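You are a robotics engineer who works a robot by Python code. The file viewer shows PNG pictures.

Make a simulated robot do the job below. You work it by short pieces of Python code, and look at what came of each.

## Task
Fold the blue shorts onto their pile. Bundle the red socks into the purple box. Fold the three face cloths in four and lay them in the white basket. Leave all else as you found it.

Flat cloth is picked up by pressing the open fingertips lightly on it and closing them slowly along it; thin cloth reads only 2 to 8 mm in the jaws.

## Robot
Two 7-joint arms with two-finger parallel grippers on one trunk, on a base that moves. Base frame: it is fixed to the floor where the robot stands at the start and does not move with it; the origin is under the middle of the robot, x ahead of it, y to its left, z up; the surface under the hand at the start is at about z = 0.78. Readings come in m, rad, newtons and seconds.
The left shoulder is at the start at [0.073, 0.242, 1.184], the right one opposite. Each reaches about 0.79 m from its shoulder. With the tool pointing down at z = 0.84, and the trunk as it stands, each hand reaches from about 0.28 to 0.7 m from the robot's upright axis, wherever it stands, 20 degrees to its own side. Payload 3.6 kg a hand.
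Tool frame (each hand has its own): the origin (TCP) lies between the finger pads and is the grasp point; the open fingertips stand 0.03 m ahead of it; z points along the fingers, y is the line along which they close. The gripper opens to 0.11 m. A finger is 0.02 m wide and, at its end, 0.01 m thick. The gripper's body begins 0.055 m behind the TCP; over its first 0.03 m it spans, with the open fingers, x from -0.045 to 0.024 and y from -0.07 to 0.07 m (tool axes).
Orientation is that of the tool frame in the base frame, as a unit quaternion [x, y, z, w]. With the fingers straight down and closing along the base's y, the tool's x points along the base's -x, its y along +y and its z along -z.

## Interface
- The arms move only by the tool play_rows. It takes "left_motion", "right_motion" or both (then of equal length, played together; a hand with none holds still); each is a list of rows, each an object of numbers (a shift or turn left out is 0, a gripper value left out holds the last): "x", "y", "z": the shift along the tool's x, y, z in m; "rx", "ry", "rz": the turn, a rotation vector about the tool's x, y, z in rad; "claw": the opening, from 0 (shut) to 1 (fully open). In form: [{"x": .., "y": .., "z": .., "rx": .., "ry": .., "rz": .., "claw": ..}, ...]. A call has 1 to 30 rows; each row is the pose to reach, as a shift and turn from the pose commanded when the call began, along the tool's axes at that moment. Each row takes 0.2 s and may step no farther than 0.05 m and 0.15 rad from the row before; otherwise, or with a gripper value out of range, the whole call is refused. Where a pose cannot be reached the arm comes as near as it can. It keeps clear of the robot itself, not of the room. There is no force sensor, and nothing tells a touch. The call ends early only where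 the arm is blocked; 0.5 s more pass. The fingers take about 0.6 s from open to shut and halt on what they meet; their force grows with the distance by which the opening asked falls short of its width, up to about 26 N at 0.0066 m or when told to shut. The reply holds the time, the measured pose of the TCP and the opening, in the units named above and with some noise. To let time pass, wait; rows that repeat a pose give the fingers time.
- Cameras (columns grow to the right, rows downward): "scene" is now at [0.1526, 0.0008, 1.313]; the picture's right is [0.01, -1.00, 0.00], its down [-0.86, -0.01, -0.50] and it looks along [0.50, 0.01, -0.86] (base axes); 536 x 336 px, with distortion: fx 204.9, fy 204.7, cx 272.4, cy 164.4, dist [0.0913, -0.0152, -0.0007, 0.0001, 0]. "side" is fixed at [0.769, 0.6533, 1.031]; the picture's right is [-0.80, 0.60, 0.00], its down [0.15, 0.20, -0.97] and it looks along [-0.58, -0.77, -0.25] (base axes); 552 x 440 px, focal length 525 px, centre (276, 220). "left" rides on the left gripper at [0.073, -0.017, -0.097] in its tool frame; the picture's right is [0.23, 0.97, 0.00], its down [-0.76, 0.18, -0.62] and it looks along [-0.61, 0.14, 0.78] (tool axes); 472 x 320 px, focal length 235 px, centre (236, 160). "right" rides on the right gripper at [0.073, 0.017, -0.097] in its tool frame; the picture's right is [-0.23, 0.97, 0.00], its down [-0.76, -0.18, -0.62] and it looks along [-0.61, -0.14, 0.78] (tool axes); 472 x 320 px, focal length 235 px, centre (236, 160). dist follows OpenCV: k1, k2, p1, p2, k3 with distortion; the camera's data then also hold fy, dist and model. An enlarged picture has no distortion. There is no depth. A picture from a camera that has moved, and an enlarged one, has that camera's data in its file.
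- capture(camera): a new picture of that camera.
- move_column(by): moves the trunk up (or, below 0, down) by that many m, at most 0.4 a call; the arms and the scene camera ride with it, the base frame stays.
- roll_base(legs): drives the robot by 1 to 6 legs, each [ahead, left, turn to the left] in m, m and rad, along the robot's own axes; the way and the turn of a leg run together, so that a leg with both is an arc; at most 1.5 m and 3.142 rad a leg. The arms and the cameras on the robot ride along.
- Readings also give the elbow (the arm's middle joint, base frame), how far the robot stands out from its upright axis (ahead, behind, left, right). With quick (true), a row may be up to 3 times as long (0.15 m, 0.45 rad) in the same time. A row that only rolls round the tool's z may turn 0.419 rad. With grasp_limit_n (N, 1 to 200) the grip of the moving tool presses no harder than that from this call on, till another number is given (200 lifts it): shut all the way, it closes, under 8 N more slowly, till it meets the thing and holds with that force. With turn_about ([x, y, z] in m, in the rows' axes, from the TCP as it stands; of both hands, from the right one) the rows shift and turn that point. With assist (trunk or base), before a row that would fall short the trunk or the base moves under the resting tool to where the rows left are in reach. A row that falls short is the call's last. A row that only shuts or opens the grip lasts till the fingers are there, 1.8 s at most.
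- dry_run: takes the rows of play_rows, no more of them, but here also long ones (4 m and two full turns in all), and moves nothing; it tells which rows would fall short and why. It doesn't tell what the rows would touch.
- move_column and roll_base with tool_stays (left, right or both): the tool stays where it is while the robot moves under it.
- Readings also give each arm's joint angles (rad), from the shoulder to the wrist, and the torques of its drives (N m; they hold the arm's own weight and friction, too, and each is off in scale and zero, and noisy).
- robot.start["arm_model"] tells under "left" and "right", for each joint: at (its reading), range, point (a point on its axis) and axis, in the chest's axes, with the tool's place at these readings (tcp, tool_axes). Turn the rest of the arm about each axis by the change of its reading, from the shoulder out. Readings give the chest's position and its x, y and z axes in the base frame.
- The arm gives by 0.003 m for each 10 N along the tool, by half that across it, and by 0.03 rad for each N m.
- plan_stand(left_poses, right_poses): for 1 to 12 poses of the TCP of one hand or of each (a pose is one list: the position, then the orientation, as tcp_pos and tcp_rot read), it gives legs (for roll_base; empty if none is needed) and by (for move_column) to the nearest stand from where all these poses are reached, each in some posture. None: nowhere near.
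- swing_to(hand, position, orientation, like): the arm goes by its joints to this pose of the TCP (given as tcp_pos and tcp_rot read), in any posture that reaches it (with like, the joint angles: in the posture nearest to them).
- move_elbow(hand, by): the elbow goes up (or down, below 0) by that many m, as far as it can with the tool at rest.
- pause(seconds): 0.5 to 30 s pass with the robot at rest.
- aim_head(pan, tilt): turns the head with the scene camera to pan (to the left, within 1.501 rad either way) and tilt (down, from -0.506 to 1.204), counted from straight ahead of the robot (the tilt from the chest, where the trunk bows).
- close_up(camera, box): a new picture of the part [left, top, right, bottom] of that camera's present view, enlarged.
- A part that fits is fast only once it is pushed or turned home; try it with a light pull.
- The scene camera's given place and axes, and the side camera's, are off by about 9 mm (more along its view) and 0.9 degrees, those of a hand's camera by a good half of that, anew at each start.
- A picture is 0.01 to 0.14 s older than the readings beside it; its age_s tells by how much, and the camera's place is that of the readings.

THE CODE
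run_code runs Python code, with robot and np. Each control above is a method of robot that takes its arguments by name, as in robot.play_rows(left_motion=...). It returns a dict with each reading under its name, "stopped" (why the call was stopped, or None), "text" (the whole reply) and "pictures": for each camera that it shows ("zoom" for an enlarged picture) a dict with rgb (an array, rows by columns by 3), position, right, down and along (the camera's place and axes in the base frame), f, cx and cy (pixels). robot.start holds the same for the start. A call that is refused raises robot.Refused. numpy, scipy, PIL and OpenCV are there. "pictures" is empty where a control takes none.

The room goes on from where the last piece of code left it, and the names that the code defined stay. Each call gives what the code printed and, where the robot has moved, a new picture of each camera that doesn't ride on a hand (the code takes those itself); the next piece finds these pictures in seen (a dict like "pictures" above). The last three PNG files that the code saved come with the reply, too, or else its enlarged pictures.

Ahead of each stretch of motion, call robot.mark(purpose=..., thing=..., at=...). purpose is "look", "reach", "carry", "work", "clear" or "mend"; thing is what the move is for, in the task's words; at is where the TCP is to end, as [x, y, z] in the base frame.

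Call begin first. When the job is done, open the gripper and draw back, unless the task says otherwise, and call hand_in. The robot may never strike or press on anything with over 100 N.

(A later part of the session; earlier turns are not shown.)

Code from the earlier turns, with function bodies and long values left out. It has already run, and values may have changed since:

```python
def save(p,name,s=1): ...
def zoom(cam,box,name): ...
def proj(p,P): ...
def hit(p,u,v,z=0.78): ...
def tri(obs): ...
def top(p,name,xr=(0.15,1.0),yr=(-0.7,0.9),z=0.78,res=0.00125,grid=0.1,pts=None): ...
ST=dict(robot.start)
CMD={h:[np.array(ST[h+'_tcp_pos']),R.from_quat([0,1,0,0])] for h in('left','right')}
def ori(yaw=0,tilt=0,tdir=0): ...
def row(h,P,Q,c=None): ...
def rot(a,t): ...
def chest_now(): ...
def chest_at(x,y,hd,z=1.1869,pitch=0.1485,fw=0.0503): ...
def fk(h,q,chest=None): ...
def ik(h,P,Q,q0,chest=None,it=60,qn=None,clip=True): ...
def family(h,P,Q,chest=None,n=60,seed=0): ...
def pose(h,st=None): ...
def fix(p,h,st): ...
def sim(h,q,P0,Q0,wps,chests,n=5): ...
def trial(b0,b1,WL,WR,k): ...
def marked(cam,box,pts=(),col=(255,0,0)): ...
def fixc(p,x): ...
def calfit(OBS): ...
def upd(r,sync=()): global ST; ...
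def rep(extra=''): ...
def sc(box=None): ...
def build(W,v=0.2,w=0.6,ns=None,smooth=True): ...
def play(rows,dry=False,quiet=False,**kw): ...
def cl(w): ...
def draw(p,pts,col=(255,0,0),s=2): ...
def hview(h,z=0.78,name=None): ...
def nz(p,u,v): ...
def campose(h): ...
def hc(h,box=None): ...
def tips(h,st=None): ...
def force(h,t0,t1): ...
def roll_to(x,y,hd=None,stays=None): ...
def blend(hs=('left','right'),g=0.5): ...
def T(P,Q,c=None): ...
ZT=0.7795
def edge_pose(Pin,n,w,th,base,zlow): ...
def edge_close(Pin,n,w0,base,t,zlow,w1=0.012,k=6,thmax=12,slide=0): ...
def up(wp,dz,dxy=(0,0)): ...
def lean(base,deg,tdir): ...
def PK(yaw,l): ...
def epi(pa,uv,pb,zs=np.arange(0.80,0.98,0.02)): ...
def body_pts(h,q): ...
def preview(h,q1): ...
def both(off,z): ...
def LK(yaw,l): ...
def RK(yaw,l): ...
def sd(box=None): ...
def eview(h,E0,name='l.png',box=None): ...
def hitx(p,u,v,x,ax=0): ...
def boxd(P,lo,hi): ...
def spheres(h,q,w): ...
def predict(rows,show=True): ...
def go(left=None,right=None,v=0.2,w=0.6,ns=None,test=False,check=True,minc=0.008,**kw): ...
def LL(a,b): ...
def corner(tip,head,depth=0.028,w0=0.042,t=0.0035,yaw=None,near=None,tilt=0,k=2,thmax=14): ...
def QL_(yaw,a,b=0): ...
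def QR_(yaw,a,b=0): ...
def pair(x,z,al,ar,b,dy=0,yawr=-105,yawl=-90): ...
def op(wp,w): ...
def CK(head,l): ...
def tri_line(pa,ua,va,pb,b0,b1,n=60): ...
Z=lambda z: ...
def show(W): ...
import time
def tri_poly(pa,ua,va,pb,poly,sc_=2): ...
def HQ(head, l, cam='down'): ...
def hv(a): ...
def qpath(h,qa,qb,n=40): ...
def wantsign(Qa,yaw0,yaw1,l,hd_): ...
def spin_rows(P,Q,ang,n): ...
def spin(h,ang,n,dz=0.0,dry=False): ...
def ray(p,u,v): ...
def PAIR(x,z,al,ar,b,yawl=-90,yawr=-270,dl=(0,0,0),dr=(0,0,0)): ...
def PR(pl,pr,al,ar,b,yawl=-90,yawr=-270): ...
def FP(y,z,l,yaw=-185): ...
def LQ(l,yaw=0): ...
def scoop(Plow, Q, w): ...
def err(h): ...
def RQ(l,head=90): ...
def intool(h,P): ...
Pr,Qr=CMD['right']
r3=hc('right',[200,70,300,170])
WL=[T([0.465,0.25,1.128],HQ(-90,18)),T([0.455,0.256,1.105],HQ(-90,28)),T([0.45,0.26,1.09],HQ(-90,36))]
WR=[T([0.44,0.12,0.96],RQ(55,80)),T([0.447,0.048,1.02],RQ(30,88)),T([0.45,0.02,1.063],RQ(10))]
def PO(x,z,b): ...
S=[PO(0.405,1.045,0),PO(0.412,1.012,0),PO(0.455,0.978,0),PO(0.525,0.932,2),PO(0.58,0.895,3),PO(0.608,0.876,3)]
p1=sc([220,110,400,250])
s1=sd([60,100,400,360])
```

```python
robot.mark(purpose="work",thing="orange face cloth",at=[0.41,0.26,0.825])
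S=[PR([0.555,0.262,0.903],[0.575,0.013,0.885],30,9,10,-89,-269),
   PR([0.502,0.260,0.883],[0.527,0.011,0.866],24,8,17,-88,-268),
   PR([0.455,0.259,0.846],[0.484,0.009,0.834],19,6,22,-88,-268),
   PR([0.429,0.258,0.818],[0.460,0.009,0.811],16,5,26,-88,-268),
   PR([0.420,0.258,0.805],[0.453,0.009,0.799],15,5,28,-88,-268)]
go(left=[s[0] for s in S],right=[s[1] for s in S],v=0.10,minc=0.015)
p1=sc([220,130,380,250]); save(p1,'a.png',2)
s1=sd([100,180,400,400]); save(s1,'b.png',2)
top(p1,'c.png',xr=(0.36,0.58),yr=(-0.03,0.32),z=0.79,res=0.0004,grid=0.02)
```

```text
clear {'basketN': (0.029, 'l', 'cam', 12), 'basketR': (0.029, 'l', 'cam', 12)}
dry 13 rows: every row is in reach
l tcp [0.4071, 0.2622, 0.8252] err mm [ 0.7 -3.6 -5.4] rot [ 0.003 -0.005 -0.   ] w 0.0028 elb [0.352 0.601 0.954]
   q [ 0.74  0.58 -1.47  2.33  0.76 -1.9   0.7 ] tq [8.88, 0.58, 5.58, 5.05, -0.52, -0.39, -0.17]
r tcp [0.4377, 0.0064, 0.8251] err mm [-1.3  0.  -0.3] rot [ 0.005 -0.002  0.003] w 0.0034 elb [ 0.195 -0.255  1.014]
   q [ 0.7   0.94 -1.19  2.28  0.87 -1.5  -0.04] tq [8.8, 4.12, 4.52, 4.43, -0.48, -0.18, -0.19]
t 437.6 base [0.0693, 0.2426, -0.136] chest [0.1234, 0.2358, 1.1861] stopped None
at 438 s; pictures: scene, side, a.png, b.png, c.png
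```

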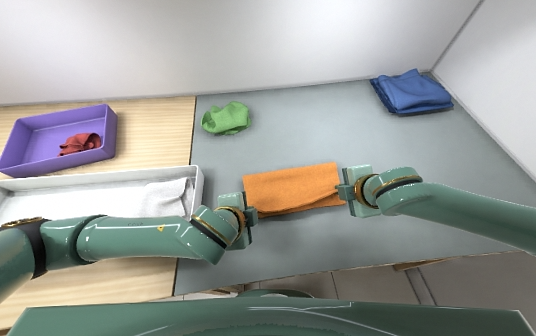

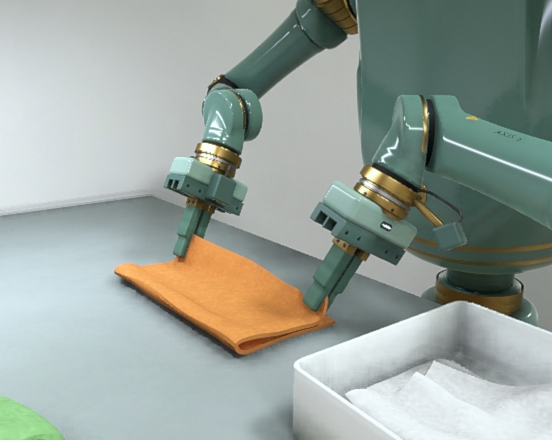

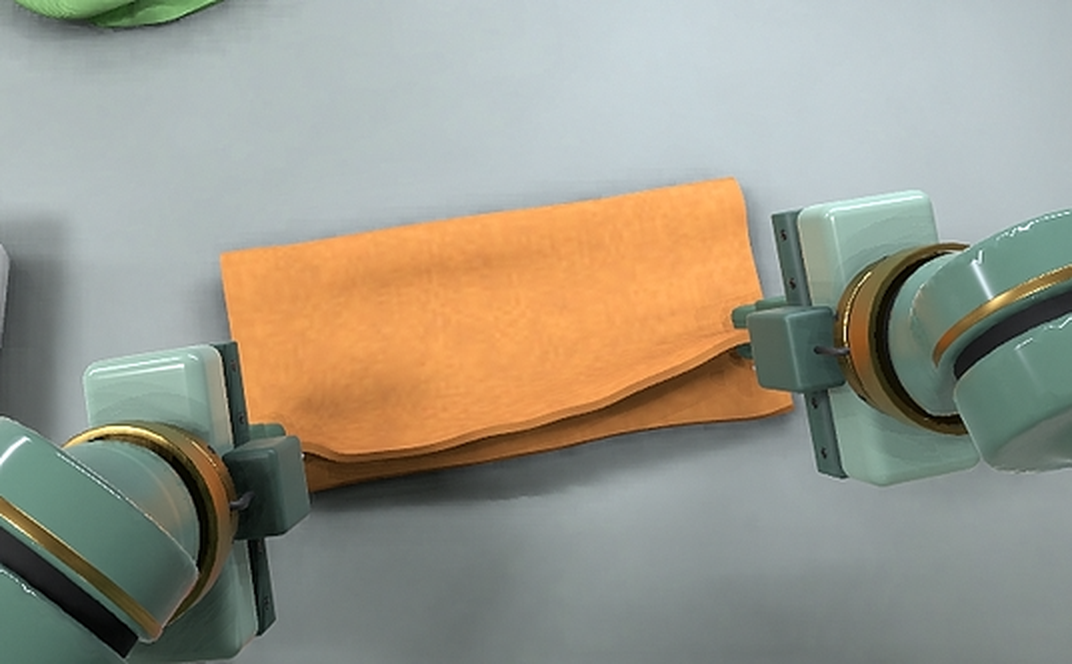

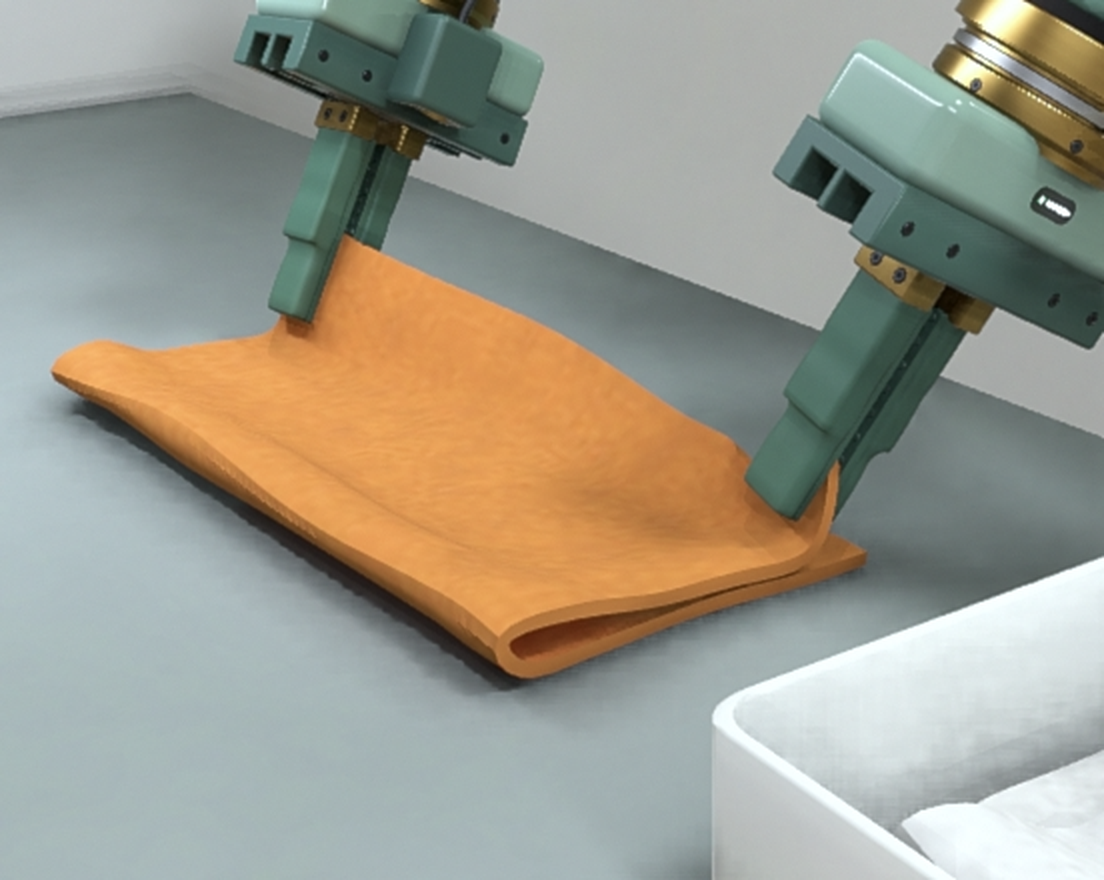

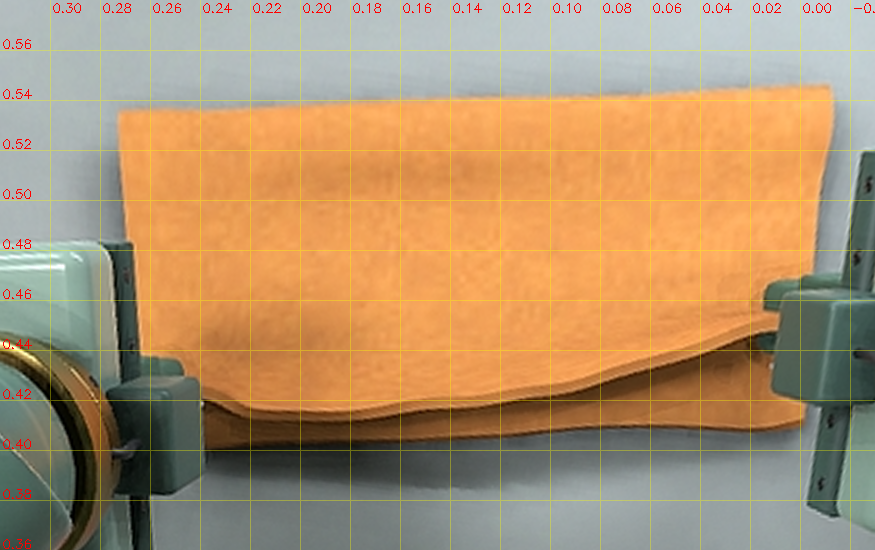

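```python
robot.mark(purpose="clear",thing="orange face cloth",at=[0.48,0.47,0.97])
Pl,Ql=CMD['left']; Pr,Qr=CMD['right']
WL=[(Pl,Ql,cl(0.02)),(Pl+np.array([-0.018,0.006,0.016]),Ql,None),(Pl+np.array([-0.012,0.015,0.06]),lean(lean(ori(-88),14,-90),16,0),None)]
WR=[(Pr,Qr,cl(0.02)),(Pr+np.array([-0.032,-0.003,0.024]),Qr,None),(Pr+np.array([-0.04,0.0,0.07]),Qr,None)]
go(left=WL,right=WR,v=0.10)
robot.mark(purpose="reach",thing="orange face cloth",at=[0.469,0.255,0.813])
p1=sc([220,130,380,250]); top(p1,'c.png',xr=(0.36,0.58),yr=(-0.03,0.32),z=0.79,res=0.0004,grid=0.02)
s1=sd([100,180,400,400]); save(s1,'b.png',2)
```

```text
clear {'basketN': (0.029, 'l', 'cam', 0), 'basketR': (0.029, 'l', 'cam', 0)}
dry 7 rows: right hand would fall short: row 7 (row 7: joint 4 at its end (1 is at the shoulder); short by 0.015 m and 0.0 rad; the last pose is in reach with the trunk moved by 0.05 m; with assist the robot looks for a place from which the rows are in reach)
Traceback (most recent call last):
  File "code186", line 5, in <module>
    go(left=WL,right=WR,v=0.10)
    ~~^^^^^^^^^^^^^^^^^^^^^^^^^
  File "code78", line 47, in go
    if not play(rows,dry=True):raise RuntimeError('not in reach')
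                               ^^^^^^^^^^^^^^^^^^^^^^^^^^^^^^^^^^
RuntimeError: not in reach
at 438 s; pictures: scene, side
```

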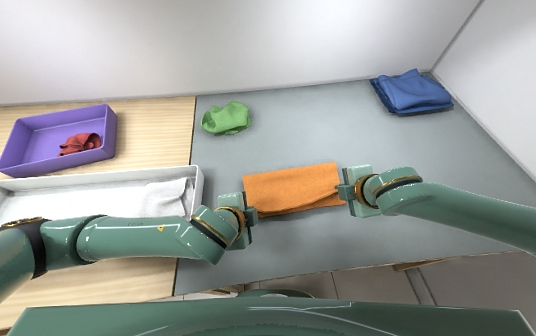

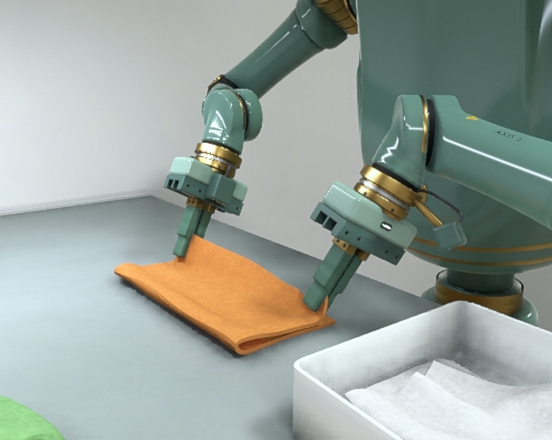

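```python
WR=[(Pr,Qr,cl(0.02)),(Pr+np.array([-0.032,-0.003,0.022]),Qr,None),(Pr+np.array([-0.028,0.0,0.065]),lean(lean(ori(-262),8,90),14,0),None)]
robot.mark(purpose="clear",thing="orange face cloth",at=[0.41,0.0,0.89])
go(left=WL,right=WR,v=0.10)
p1=sc([220,130,380,250]); top(p1,'c.png',xr=(0.36,0.58),yr=(-0.03,0.32),z=0.79,res=0.0004,grid=0.02)
s1=sd([100,180,400,400]); save(s1,'b.png',2)
```

```text
clear {'basketN': (0.029, 'l', 'cam', 0), 'basketR': (0.029, 'l', 'cam', 0)}
dry 6 rows: every row is in reach
l tcp [0.3958, 0.2784, 0.8858] err mm [ 1.4 -2.4 -4.8] rot [-0.001 -0.004 -0.   ] w 0.0202 elb [0.411 0.603 1.024]
   q [ 1.08  0.64 -1.5   2.47  1.3  -1.96  0.93] tq [11.06, 0.37, 5.75, 3.17, -0.54, -0.14, -0.17]
r tcp [0.4086, 0.0071, 0.8892] err mm [-2.4  0.7 -1.2] rot [ 0.005 -0.003  0.001] w 0.0202 elb [ 0.218 -0.269  1.056]
   q [ 0.92  1.   -1.13  2.39  1.47 -1.74 -0.06] tq [10.19, 4.83, 5.25, 3.28, -0.01, 0.1, -0.19]
t 440.1 base [0.0693, 0.2426, -0.136] chest [0.1235, 0.2357, 1.1856] stopped None
at 440 s; pictures: scene, side, c.png, b.png
```

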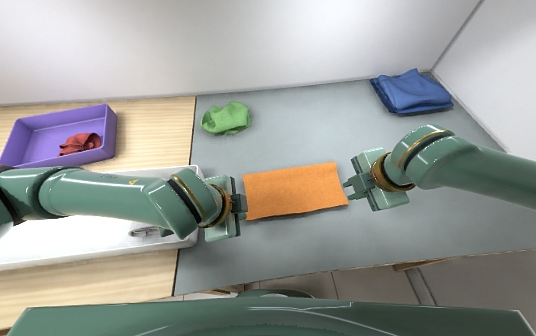

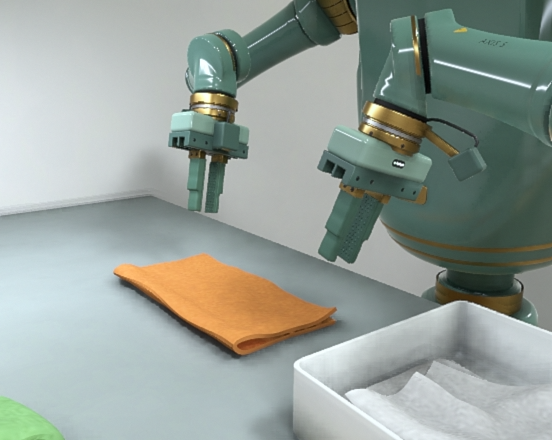

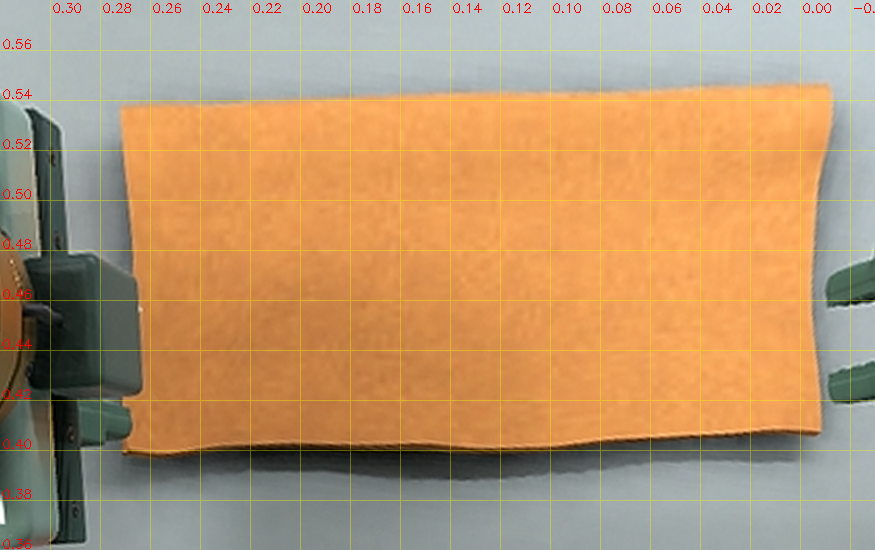

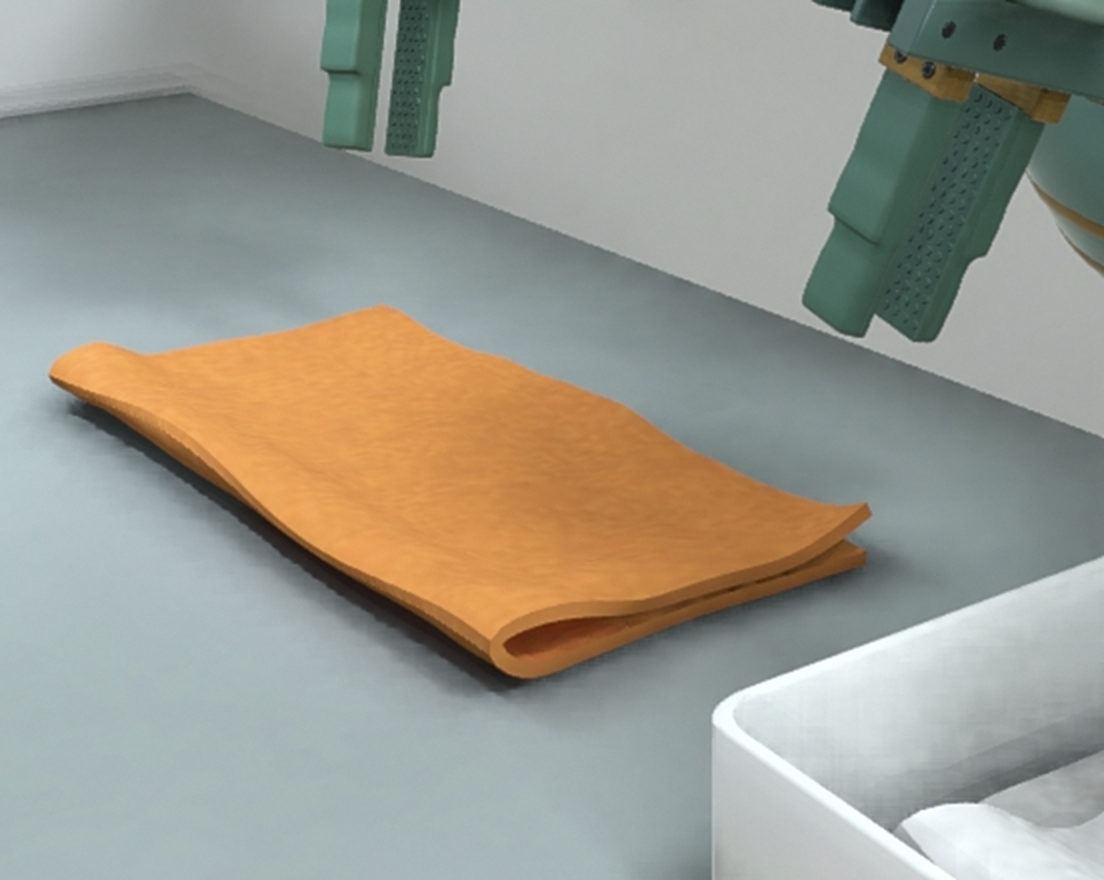

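```python
robot.mark(purpose="reach",thing="orange face cloth",at=[0.473,0.245,0.813])
n2=hv(91)[:2]; Pin=np.array([0.473,0.267])-0.042*n2
E=edge_close(Pin,n2,0.058,ori(-179),0.0088,ZT-0.0012,w1=0.016,k=4,thmax=19)
WL=[T([0.45,0.33,0.895],lean(ori(-70),12,-65)),T([0.475,0.42,0.935],lean(ori(-40),8,-80)),T([0.48,0.47,0.945],lean(ori(-5),8,-90),cl(0.055)),(None,None,None),(None,None,None)]
WR=[T([0.435,0.05,0.868],lean(ori(-240),12,45)),T([0.46,0.15,0.862],lean(ori(-212),4,60)),up(E[0],0.045),up(E[0],0.012),E[0]]
go(left=WL,right=WR,v=0.16,w=0.68)
go(right=E[1:4],v=0.05,ns=[2,2,2])
s1=sd([170,260,340,390]); save(s1,'b.png',2)
r1=hc('right',[100,20,380,200]); save(r1,'a.png',2)
```

```text
clear {}
dry 16 rows: every row is in reach
l tcp [0.4816, 0.4713, 0.971] err mm [ 1.6 -2.9 -3.7] rot [ 0.001 -0.004  0.003] w 0.0549 elb [0.332 0.745 1.152]
   q [ 1.39  1.27 -1.29  2.27  2.09 -1.79  1.59] tq [9.9, 2.3, 7.14, 0.74, -0.16, 0.11, -0.2]
r tcp [0.4723, 0.2601, 0.8153] err mm [-0.9  2.2  2.5] rot [ 0.004 -0.003  0.003] w 0.0580 elb [0.369 0.014 1.007]
   q [ 1.12 -0.08 -1.46  1.4   1.66 -2.16 -1.11] tq [10.99, -2.83, 3.96, 2.9, 0.31, -0.09, -0.2]
t 443.7 base [0.0693, 0.2426, -0.136] chest [0.1231, 0.2358, 1.1856] stopped None 
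clear {}
dry 6 rows: every row is in reach
l tcp [0.4813, 0.4714, 0.971] err mm [ 1.3 -2.8 -3.7] rot [-0.001 -0.004  0.003] w 0.0549 elb [0.332 0.745 1.152]
   q [ 1.39  1.27 -1.29  2.27  2.09 -1.79  1.59] tq [10.21, 3.25, 7.65, 0.97, -0.11, 0.2, -0.14]
r tcp [0.4734, 0.2494, 0.8158] err mm [0.  3.5 3.4] rot [0.007 0.001 0.001] w 0.0295 elb [0.38  0.024 1.02 ]
   q [ 1.16 -0.13 -1.53  1.34  1.76 -2.27 -1.02] tq [10.56, -1.84, 2.64, 1.34, 0.14, -0.26, -0.23]
t 445.5 base [0.0693, 0.2426, -0.136] chest [0.1237, 0.2355, 1.1851] stopped None
at 446 s; pictures: scene, side, b.png, a.png
```

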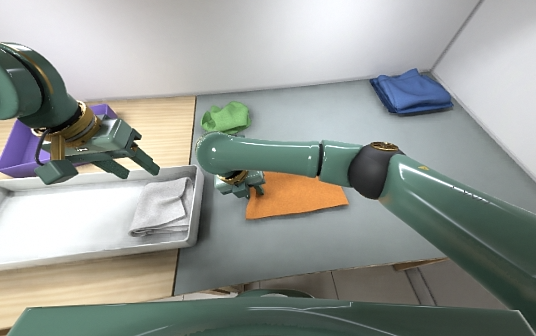

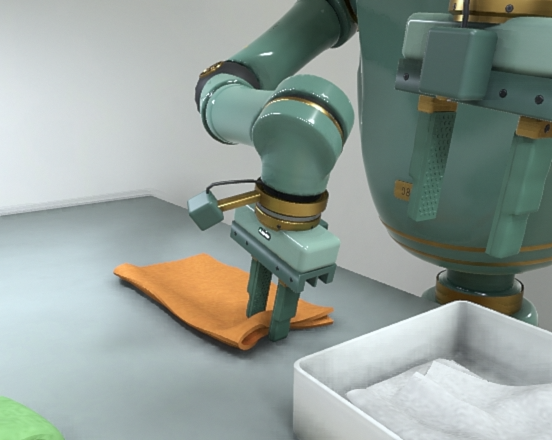

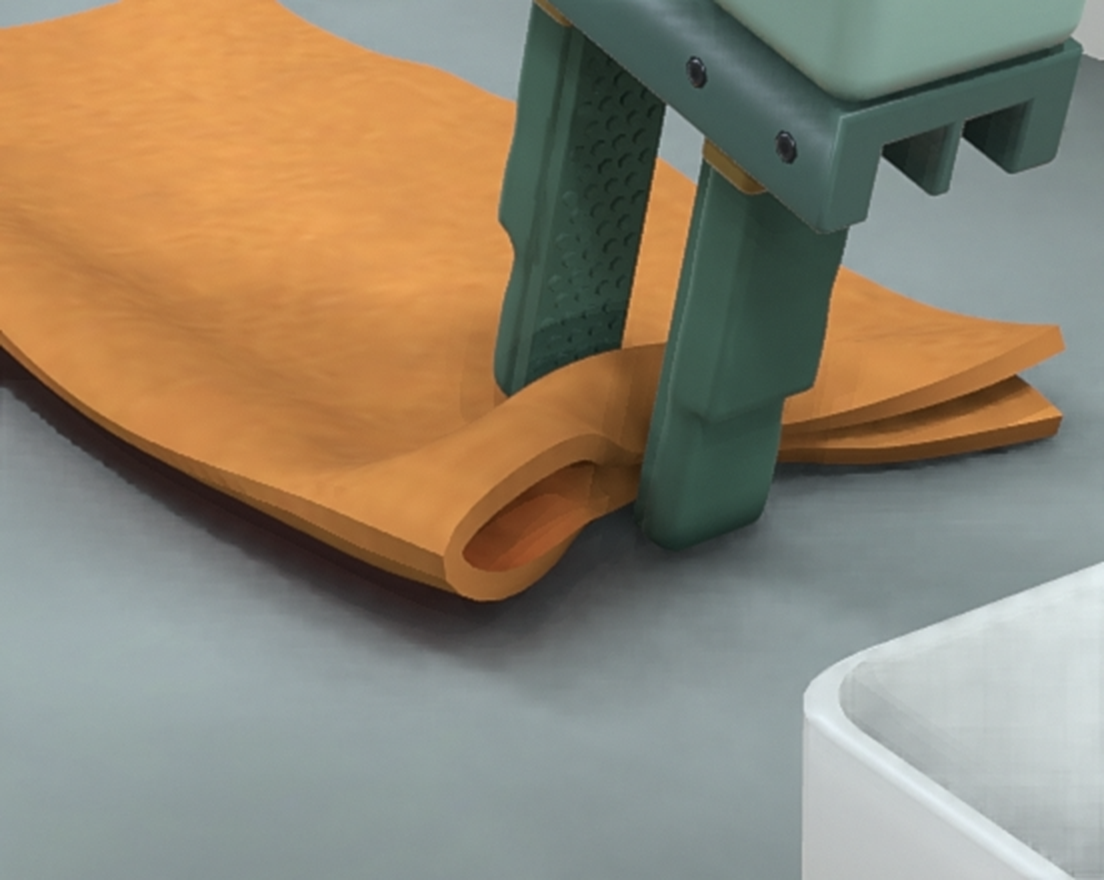

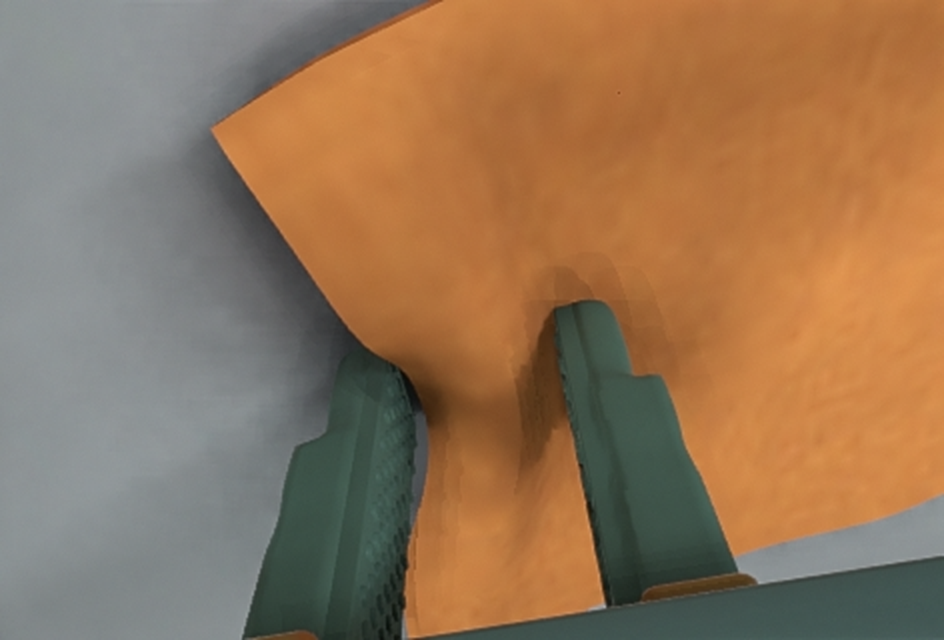

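```python
go(right=[up(E[4],0.001),(None,None,0.0)],v=0.05,ns=[2,1])
print(ST['right_gripper_width'])
robot.mark(purpose="work",thing="orange face cloth",at=[0.48,0.01,0.83])
go(right=[T([0.474,0.226,0.825],lean(ori(-179),11,-89))],v=0.08)
s1=sd([150,230,350,390]); save(s1,'b.png',2)
```

```text
clear {}
dry 3 rows: every row is in reach
l tcp [0.4819, 0.4715, 0.9707] err mm [ 1.9 -2.7 -4. ] rot [0.003 0.    0.001] w 0.0549 elb [0.332 0.745 1.152]
   q [ 1.39  1.27 -1.29  2.27  2.09 -1.79  1.59] tq [10.62, 3.18, 7.76, 0.84, -0.03, 0.04, -0.14]
r tcp [0.4714, 0.2428, 0.8139] err mm [-2.   0.5  1.7] rot [ 0.    -0.001  0.001] w 0.0098 elb [0.379 0.031 1.026]
   q [ 1.18 -0.15 -1.57  1.31  1.8  -2.32 -0.98] tq [12.86, -3.0, 3.66, 1.69, 0.07, -0.48, -0.19]
t 446.6 base [0.0693, 0.2426, -0.136] chest [0.1236, 0.2363, 1.1845] stopped None 
0.0098
clear {}
dry 3 rows: every row is in reach
l tcp [0.482, 0.4712, 0.9708] err mm [ 2.  -3.  -3.9] rot [ 0.003 -0.002  0.001] w 0.0549 elb [0.332 0.745 1.152]
   q [ 1.39  1.27 -1.29  2.27  2.09 -1.79  1.59] tq [10.82, 2.45, 7.42, 1.14, -0.05, -0.02, -0.16]
r tcp [0.4731, 0.2312, 0.8528] err mm [-0.8 -0.5 -1.6] rot [ 0.004 -0.002 -0.001] w 0.0089 elb [ 0.39  -0.011  1.037]
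   q [ 1.23 -0.01 -1.49  1.52  1.86 -2.28 -0.96] tq [14.14, -3.85, 6.21, 2.98, 0.13, -0.16, -0.25]
t 447.5 base [0.0693, 0.2426, -0.136] chest [0.1237, 0.2358, 1.1845] stopped None
at 448 s; pictures: scene, side, b.png
```

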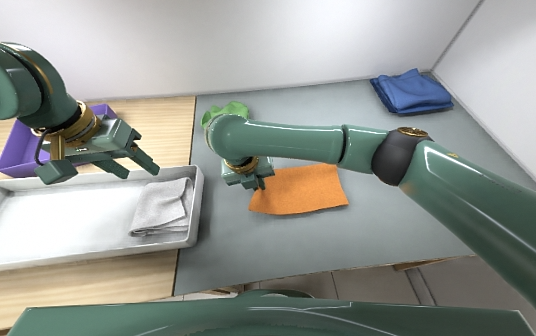

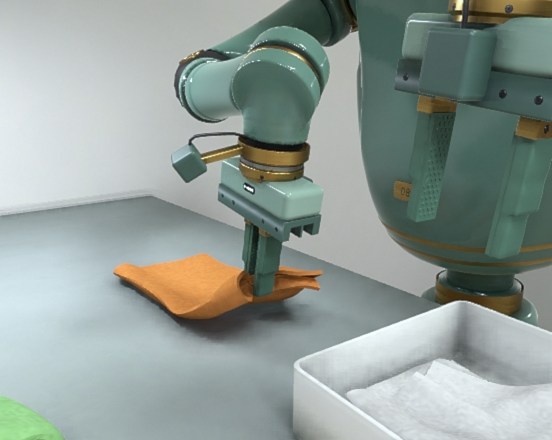

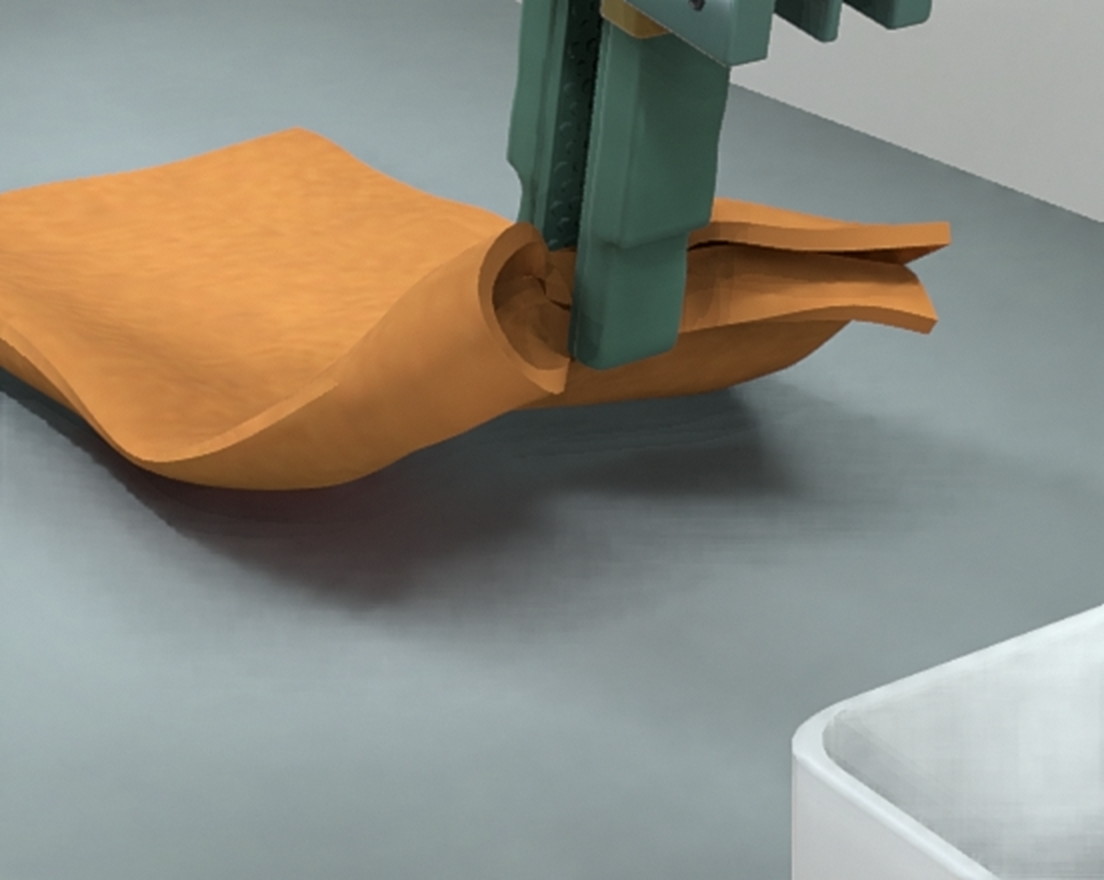

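```python
def FP(y,z,l,yaw=-179): return T([0.474+(0.226-y)*0.03,y,z],lean(ori(yaw),abs(l)+1e-6,91 if l>0 else -89))
go(right=[FP(0.192,0.857,-3),FP(0.14,0.876,8),FP(0.09,0.868,20),FP(0.057,0.846,34),FP(0.034,0.823,46),FP(0.026,0.814,52)],v=0.09)
s1=sd([110,200,330,380]); save(s1,'b.png',2)
p1=sc([255,140,375,230]); save(p1,'c.png',2)
```

```text
clear {'table': (0.03, 'r', 'body', 17)}
dry 18 rows: every row is in reach
l tcp [0.482, 0.4711, 0.9708] err mm [ 2.  -3.1 -3.9] rot [ 0.003 -0.002  0.001] w 0.0549 elb [0.331 0.746 1.147]
   q [ 1.39  1.27 -1.29  2.27  2.09 -1.79  1.59] tq [11.01, 2.81, 7.14, 0.5, -0.06, 0.03, -0.13]
r tcp [0.4802, 0.0028, 0.8302] err mm [-0.2  0.4 -2.3] rot [ 0.008 -0.003 -0.001] w 0.0080 elb [ 0.201 -0.207  0.958]
   q [ 0.52  0.68 -0.51  1.59  2.15 -1.67 -2.45] tq [11.45, 5.39, 4.91, 5.26, 0.91, 0.45, -0.14]
t 451.5 base [0.0693, 0.2426, -0.136] chest [0.1238, 0.2356, 1.1849] stopped None
at 452 s; pictures: scene, side, b.png, c.png
```

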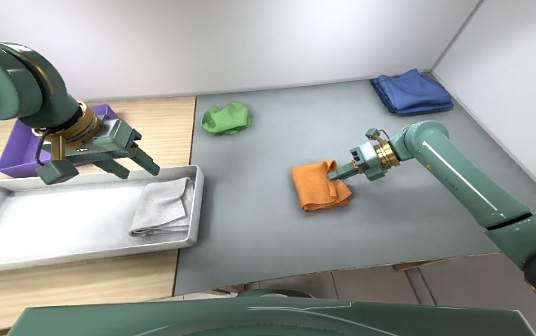

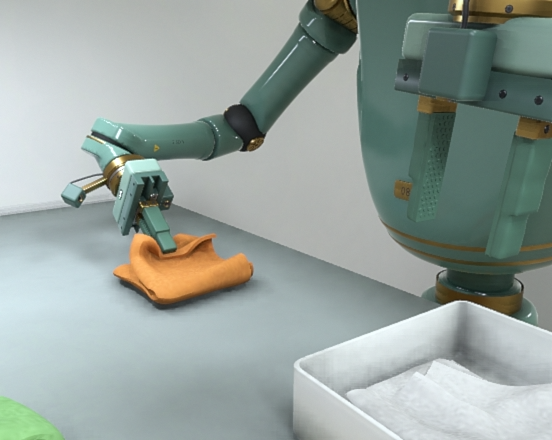

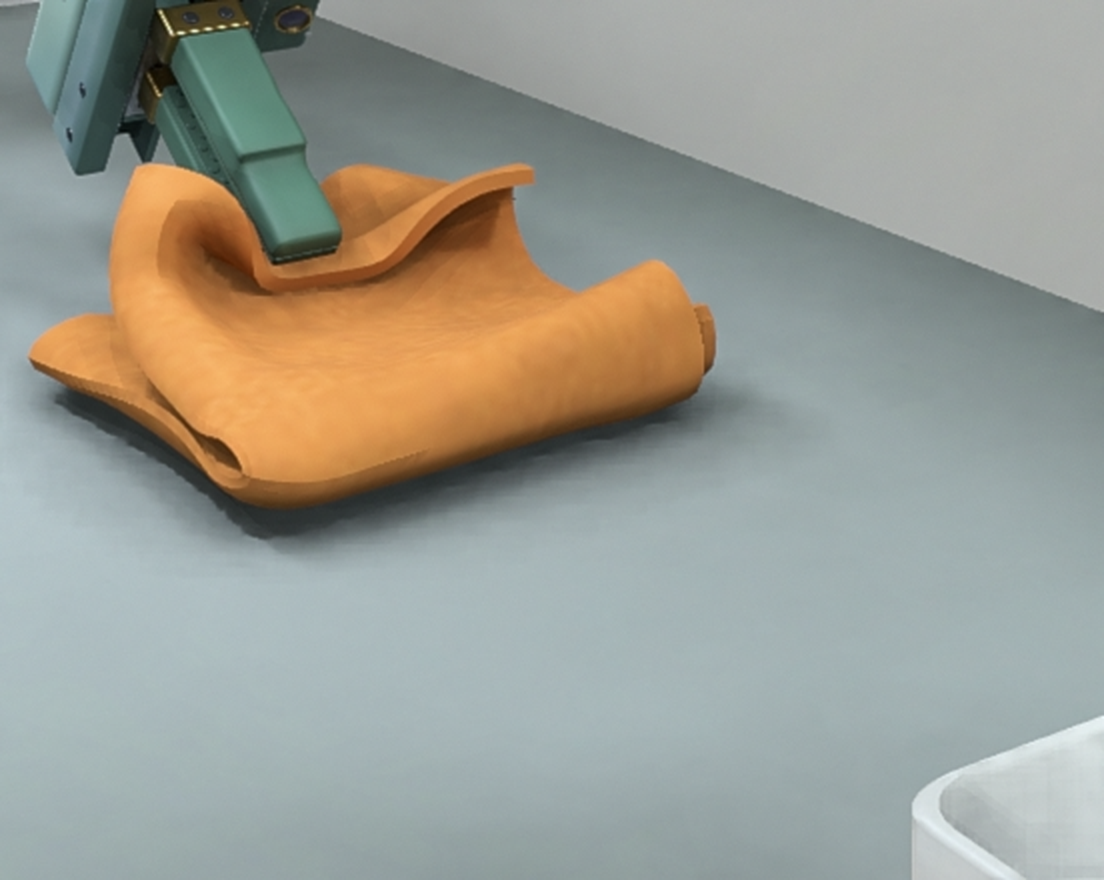

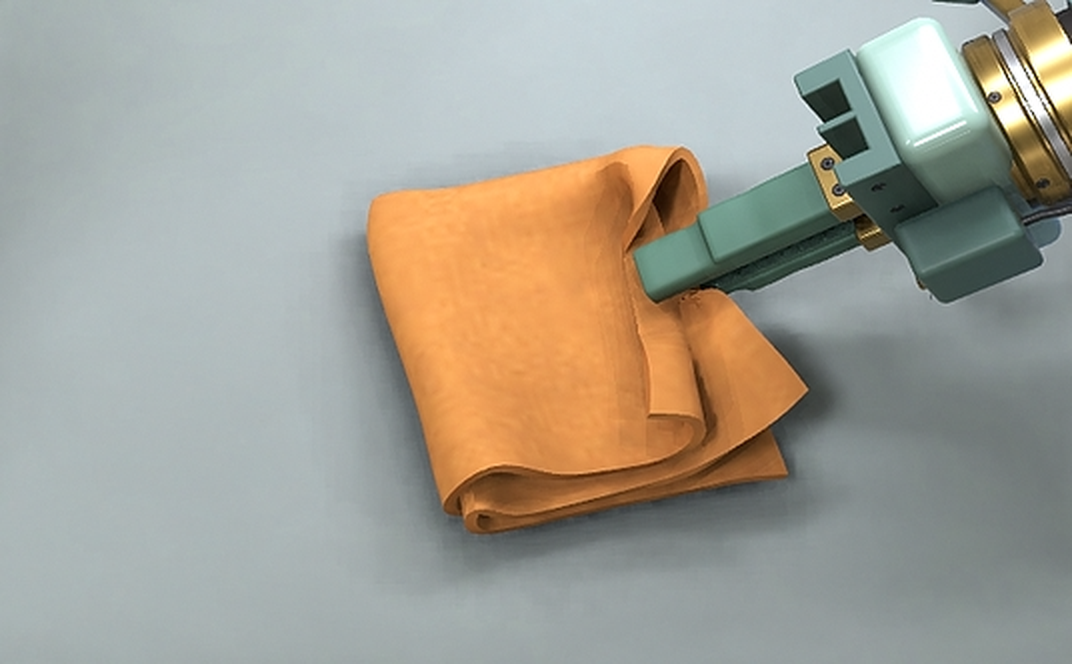

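```python
robot.mark(purpose="clear",thing="orange face cloth",at=[0.47,-0.08,0.88])
Pr,Qr=CMD['right']; yv=Qr.apply([0,1,0]); yv=yv*np.sign(yv[2])
go(right=[(Pr+0.017*yv,Qr,cl(0.046))],ns=[3])
s1=sd([110,200,330,380]); save(s1,'b.png',2)
p1=sc([255,140,375,230]); save(p1,'c.png',2)
r1=hc('right',[60,0,420,240]); save(r1,'a.png',2)
```

```text
clear {'table': (0.035, 'r', 'body', 0)}
dry 3 rows: every row is in reach
l tcp [0.482, 0.4712, 0.9707] err mm [ 2. -3. -4.] rot [ 0.003 -0.002  0.001] w 0.0549 elb [0.329 0.744 1.151]
   q [ 1.39  1.27 -1.29  2.27  2.09 -1.79  1.59] tq [10.68, 3.22, 7.75, 0.7, -0.05, 0.13, -0.16]
r tcp [0.4794, 0.0137, 0.8451] err mm [-0.8  0.9 -0.8] rot [-0.001 -0.003 -0.001] w 0.0456 elb [ 0.202 -0.207  0.961]
   q [ 0.53  0.69 -0.52  1.65  2.14 -1.66 -2.39] tq [12.25, 5.59, 5.19, 4.34, 0.86, 0.24, -0.23]
t 452.8 base [0.0693, 0.2426, -0.136] chest [0.1238, 0.2359, 1.185] stopped None
at 453 s; pictures: scene, side, b.png, c.png, a.png
```

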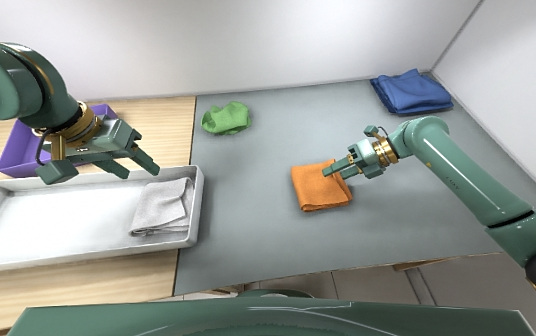

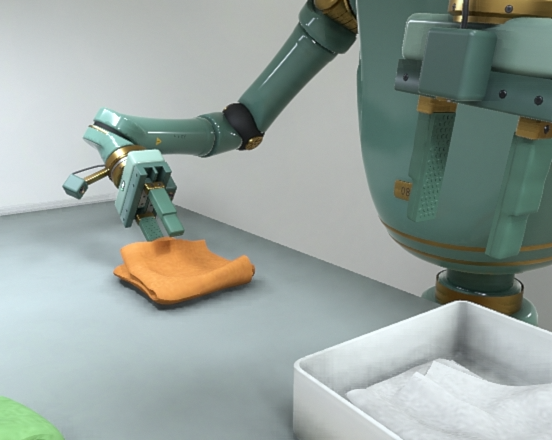

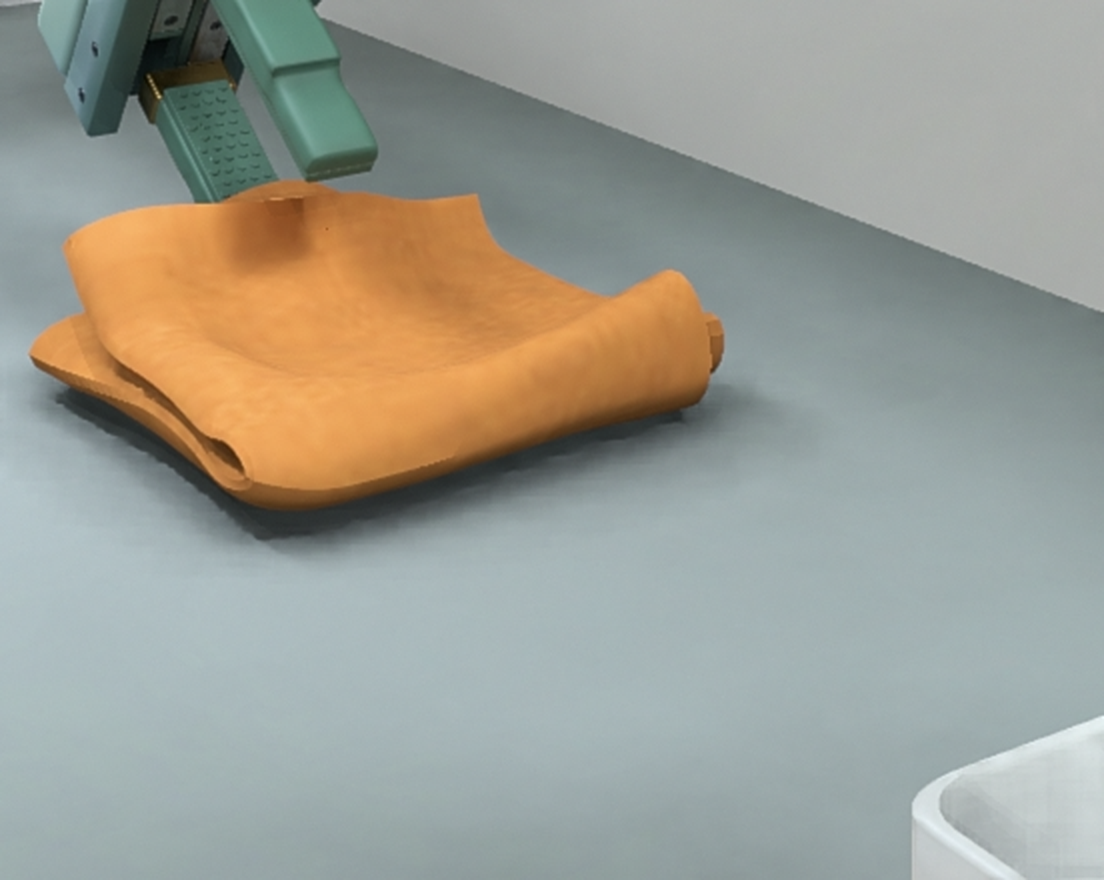

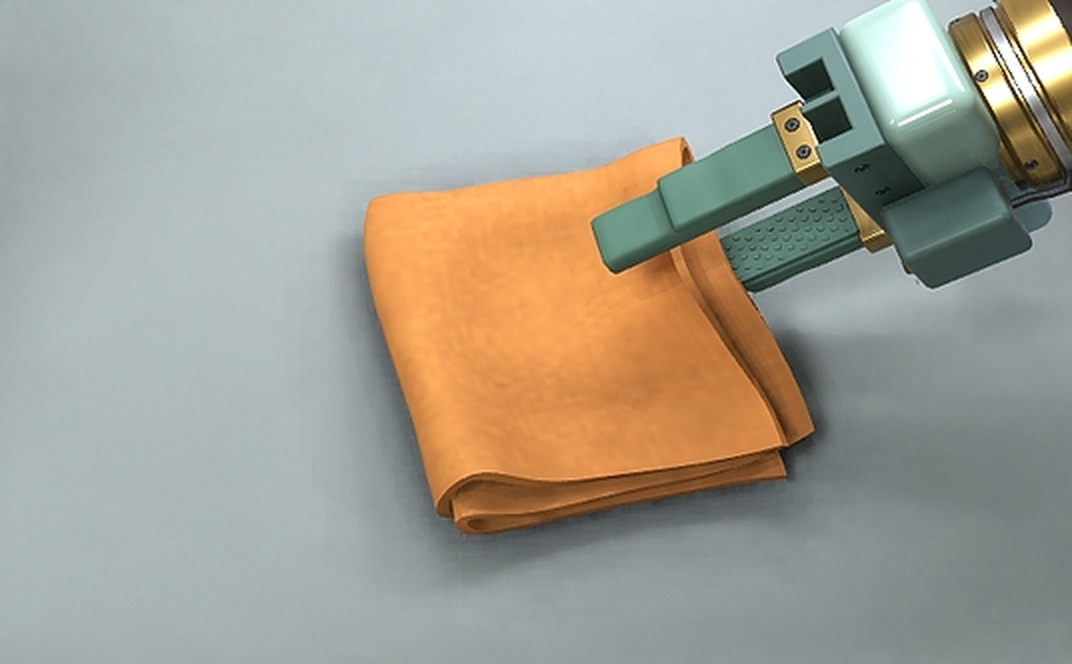

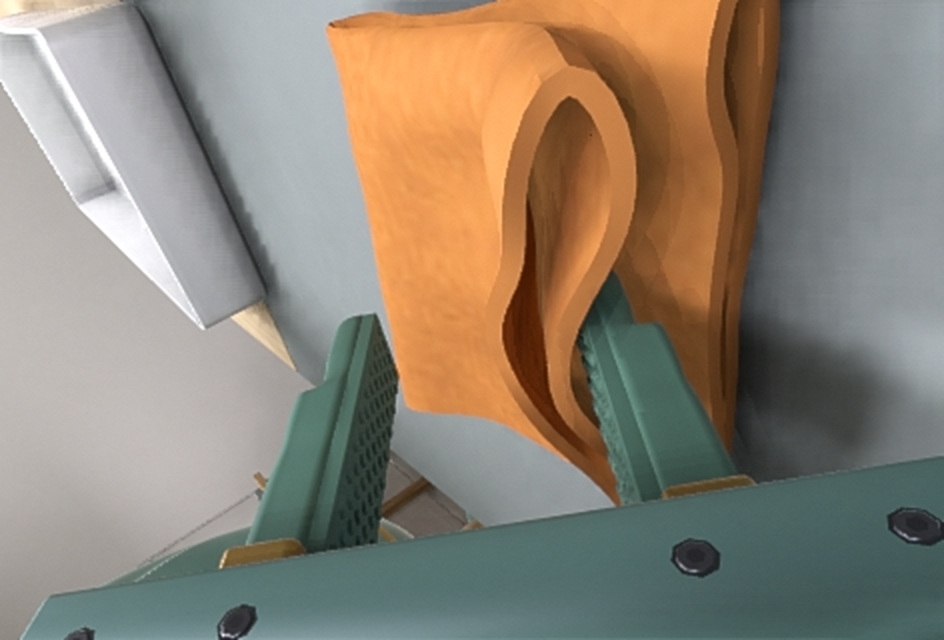

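```python
p=sc(); save(p,'s.png',2)
pz=sc([170,110,400,260]); top(pz,'t.png',xr=(0.3,0.68),yr=(-0.15,0.3),z=0.79,res=0.0005,grid=0.05)
pr=hc('right'); save(pr,'r.png',2)
rep()
```

```text
l tcp [0.482, 0.4712, 0.9707] err mm [ 2. -3. -4.] rot [ 0.003 -0.002  0.001] w 0.0549 elb [0.329 0.744 1.151]
   q [ 1.39  1.27 -1.29  2.27  2.09 -1.79  1.59] tq [10.68, 3.22, 7.75, 0.7, -0.05, 0.13, -0.16]
r tcp [0.4794, 0.0137, 0.8451] err mm [-0.8  0.9 -0.8] rot [-0.001 -0.003 -0.001] w 0.0456 elb [ 0.202 -0.207  0.961]
   q [ 0.53  0.69 -0.52  1.65  2.14 -1.66 -2.39] tq [12.25, 5.59, 5.19, 4.34, 0.86, 0.24, -0.23]
t 452.8 base [0.0693, 0.2426, -0.136] chest [0.1238, 0.2359, 1.185] stopped None
at 453 s; pictures: s.png, t.png, r.png
```

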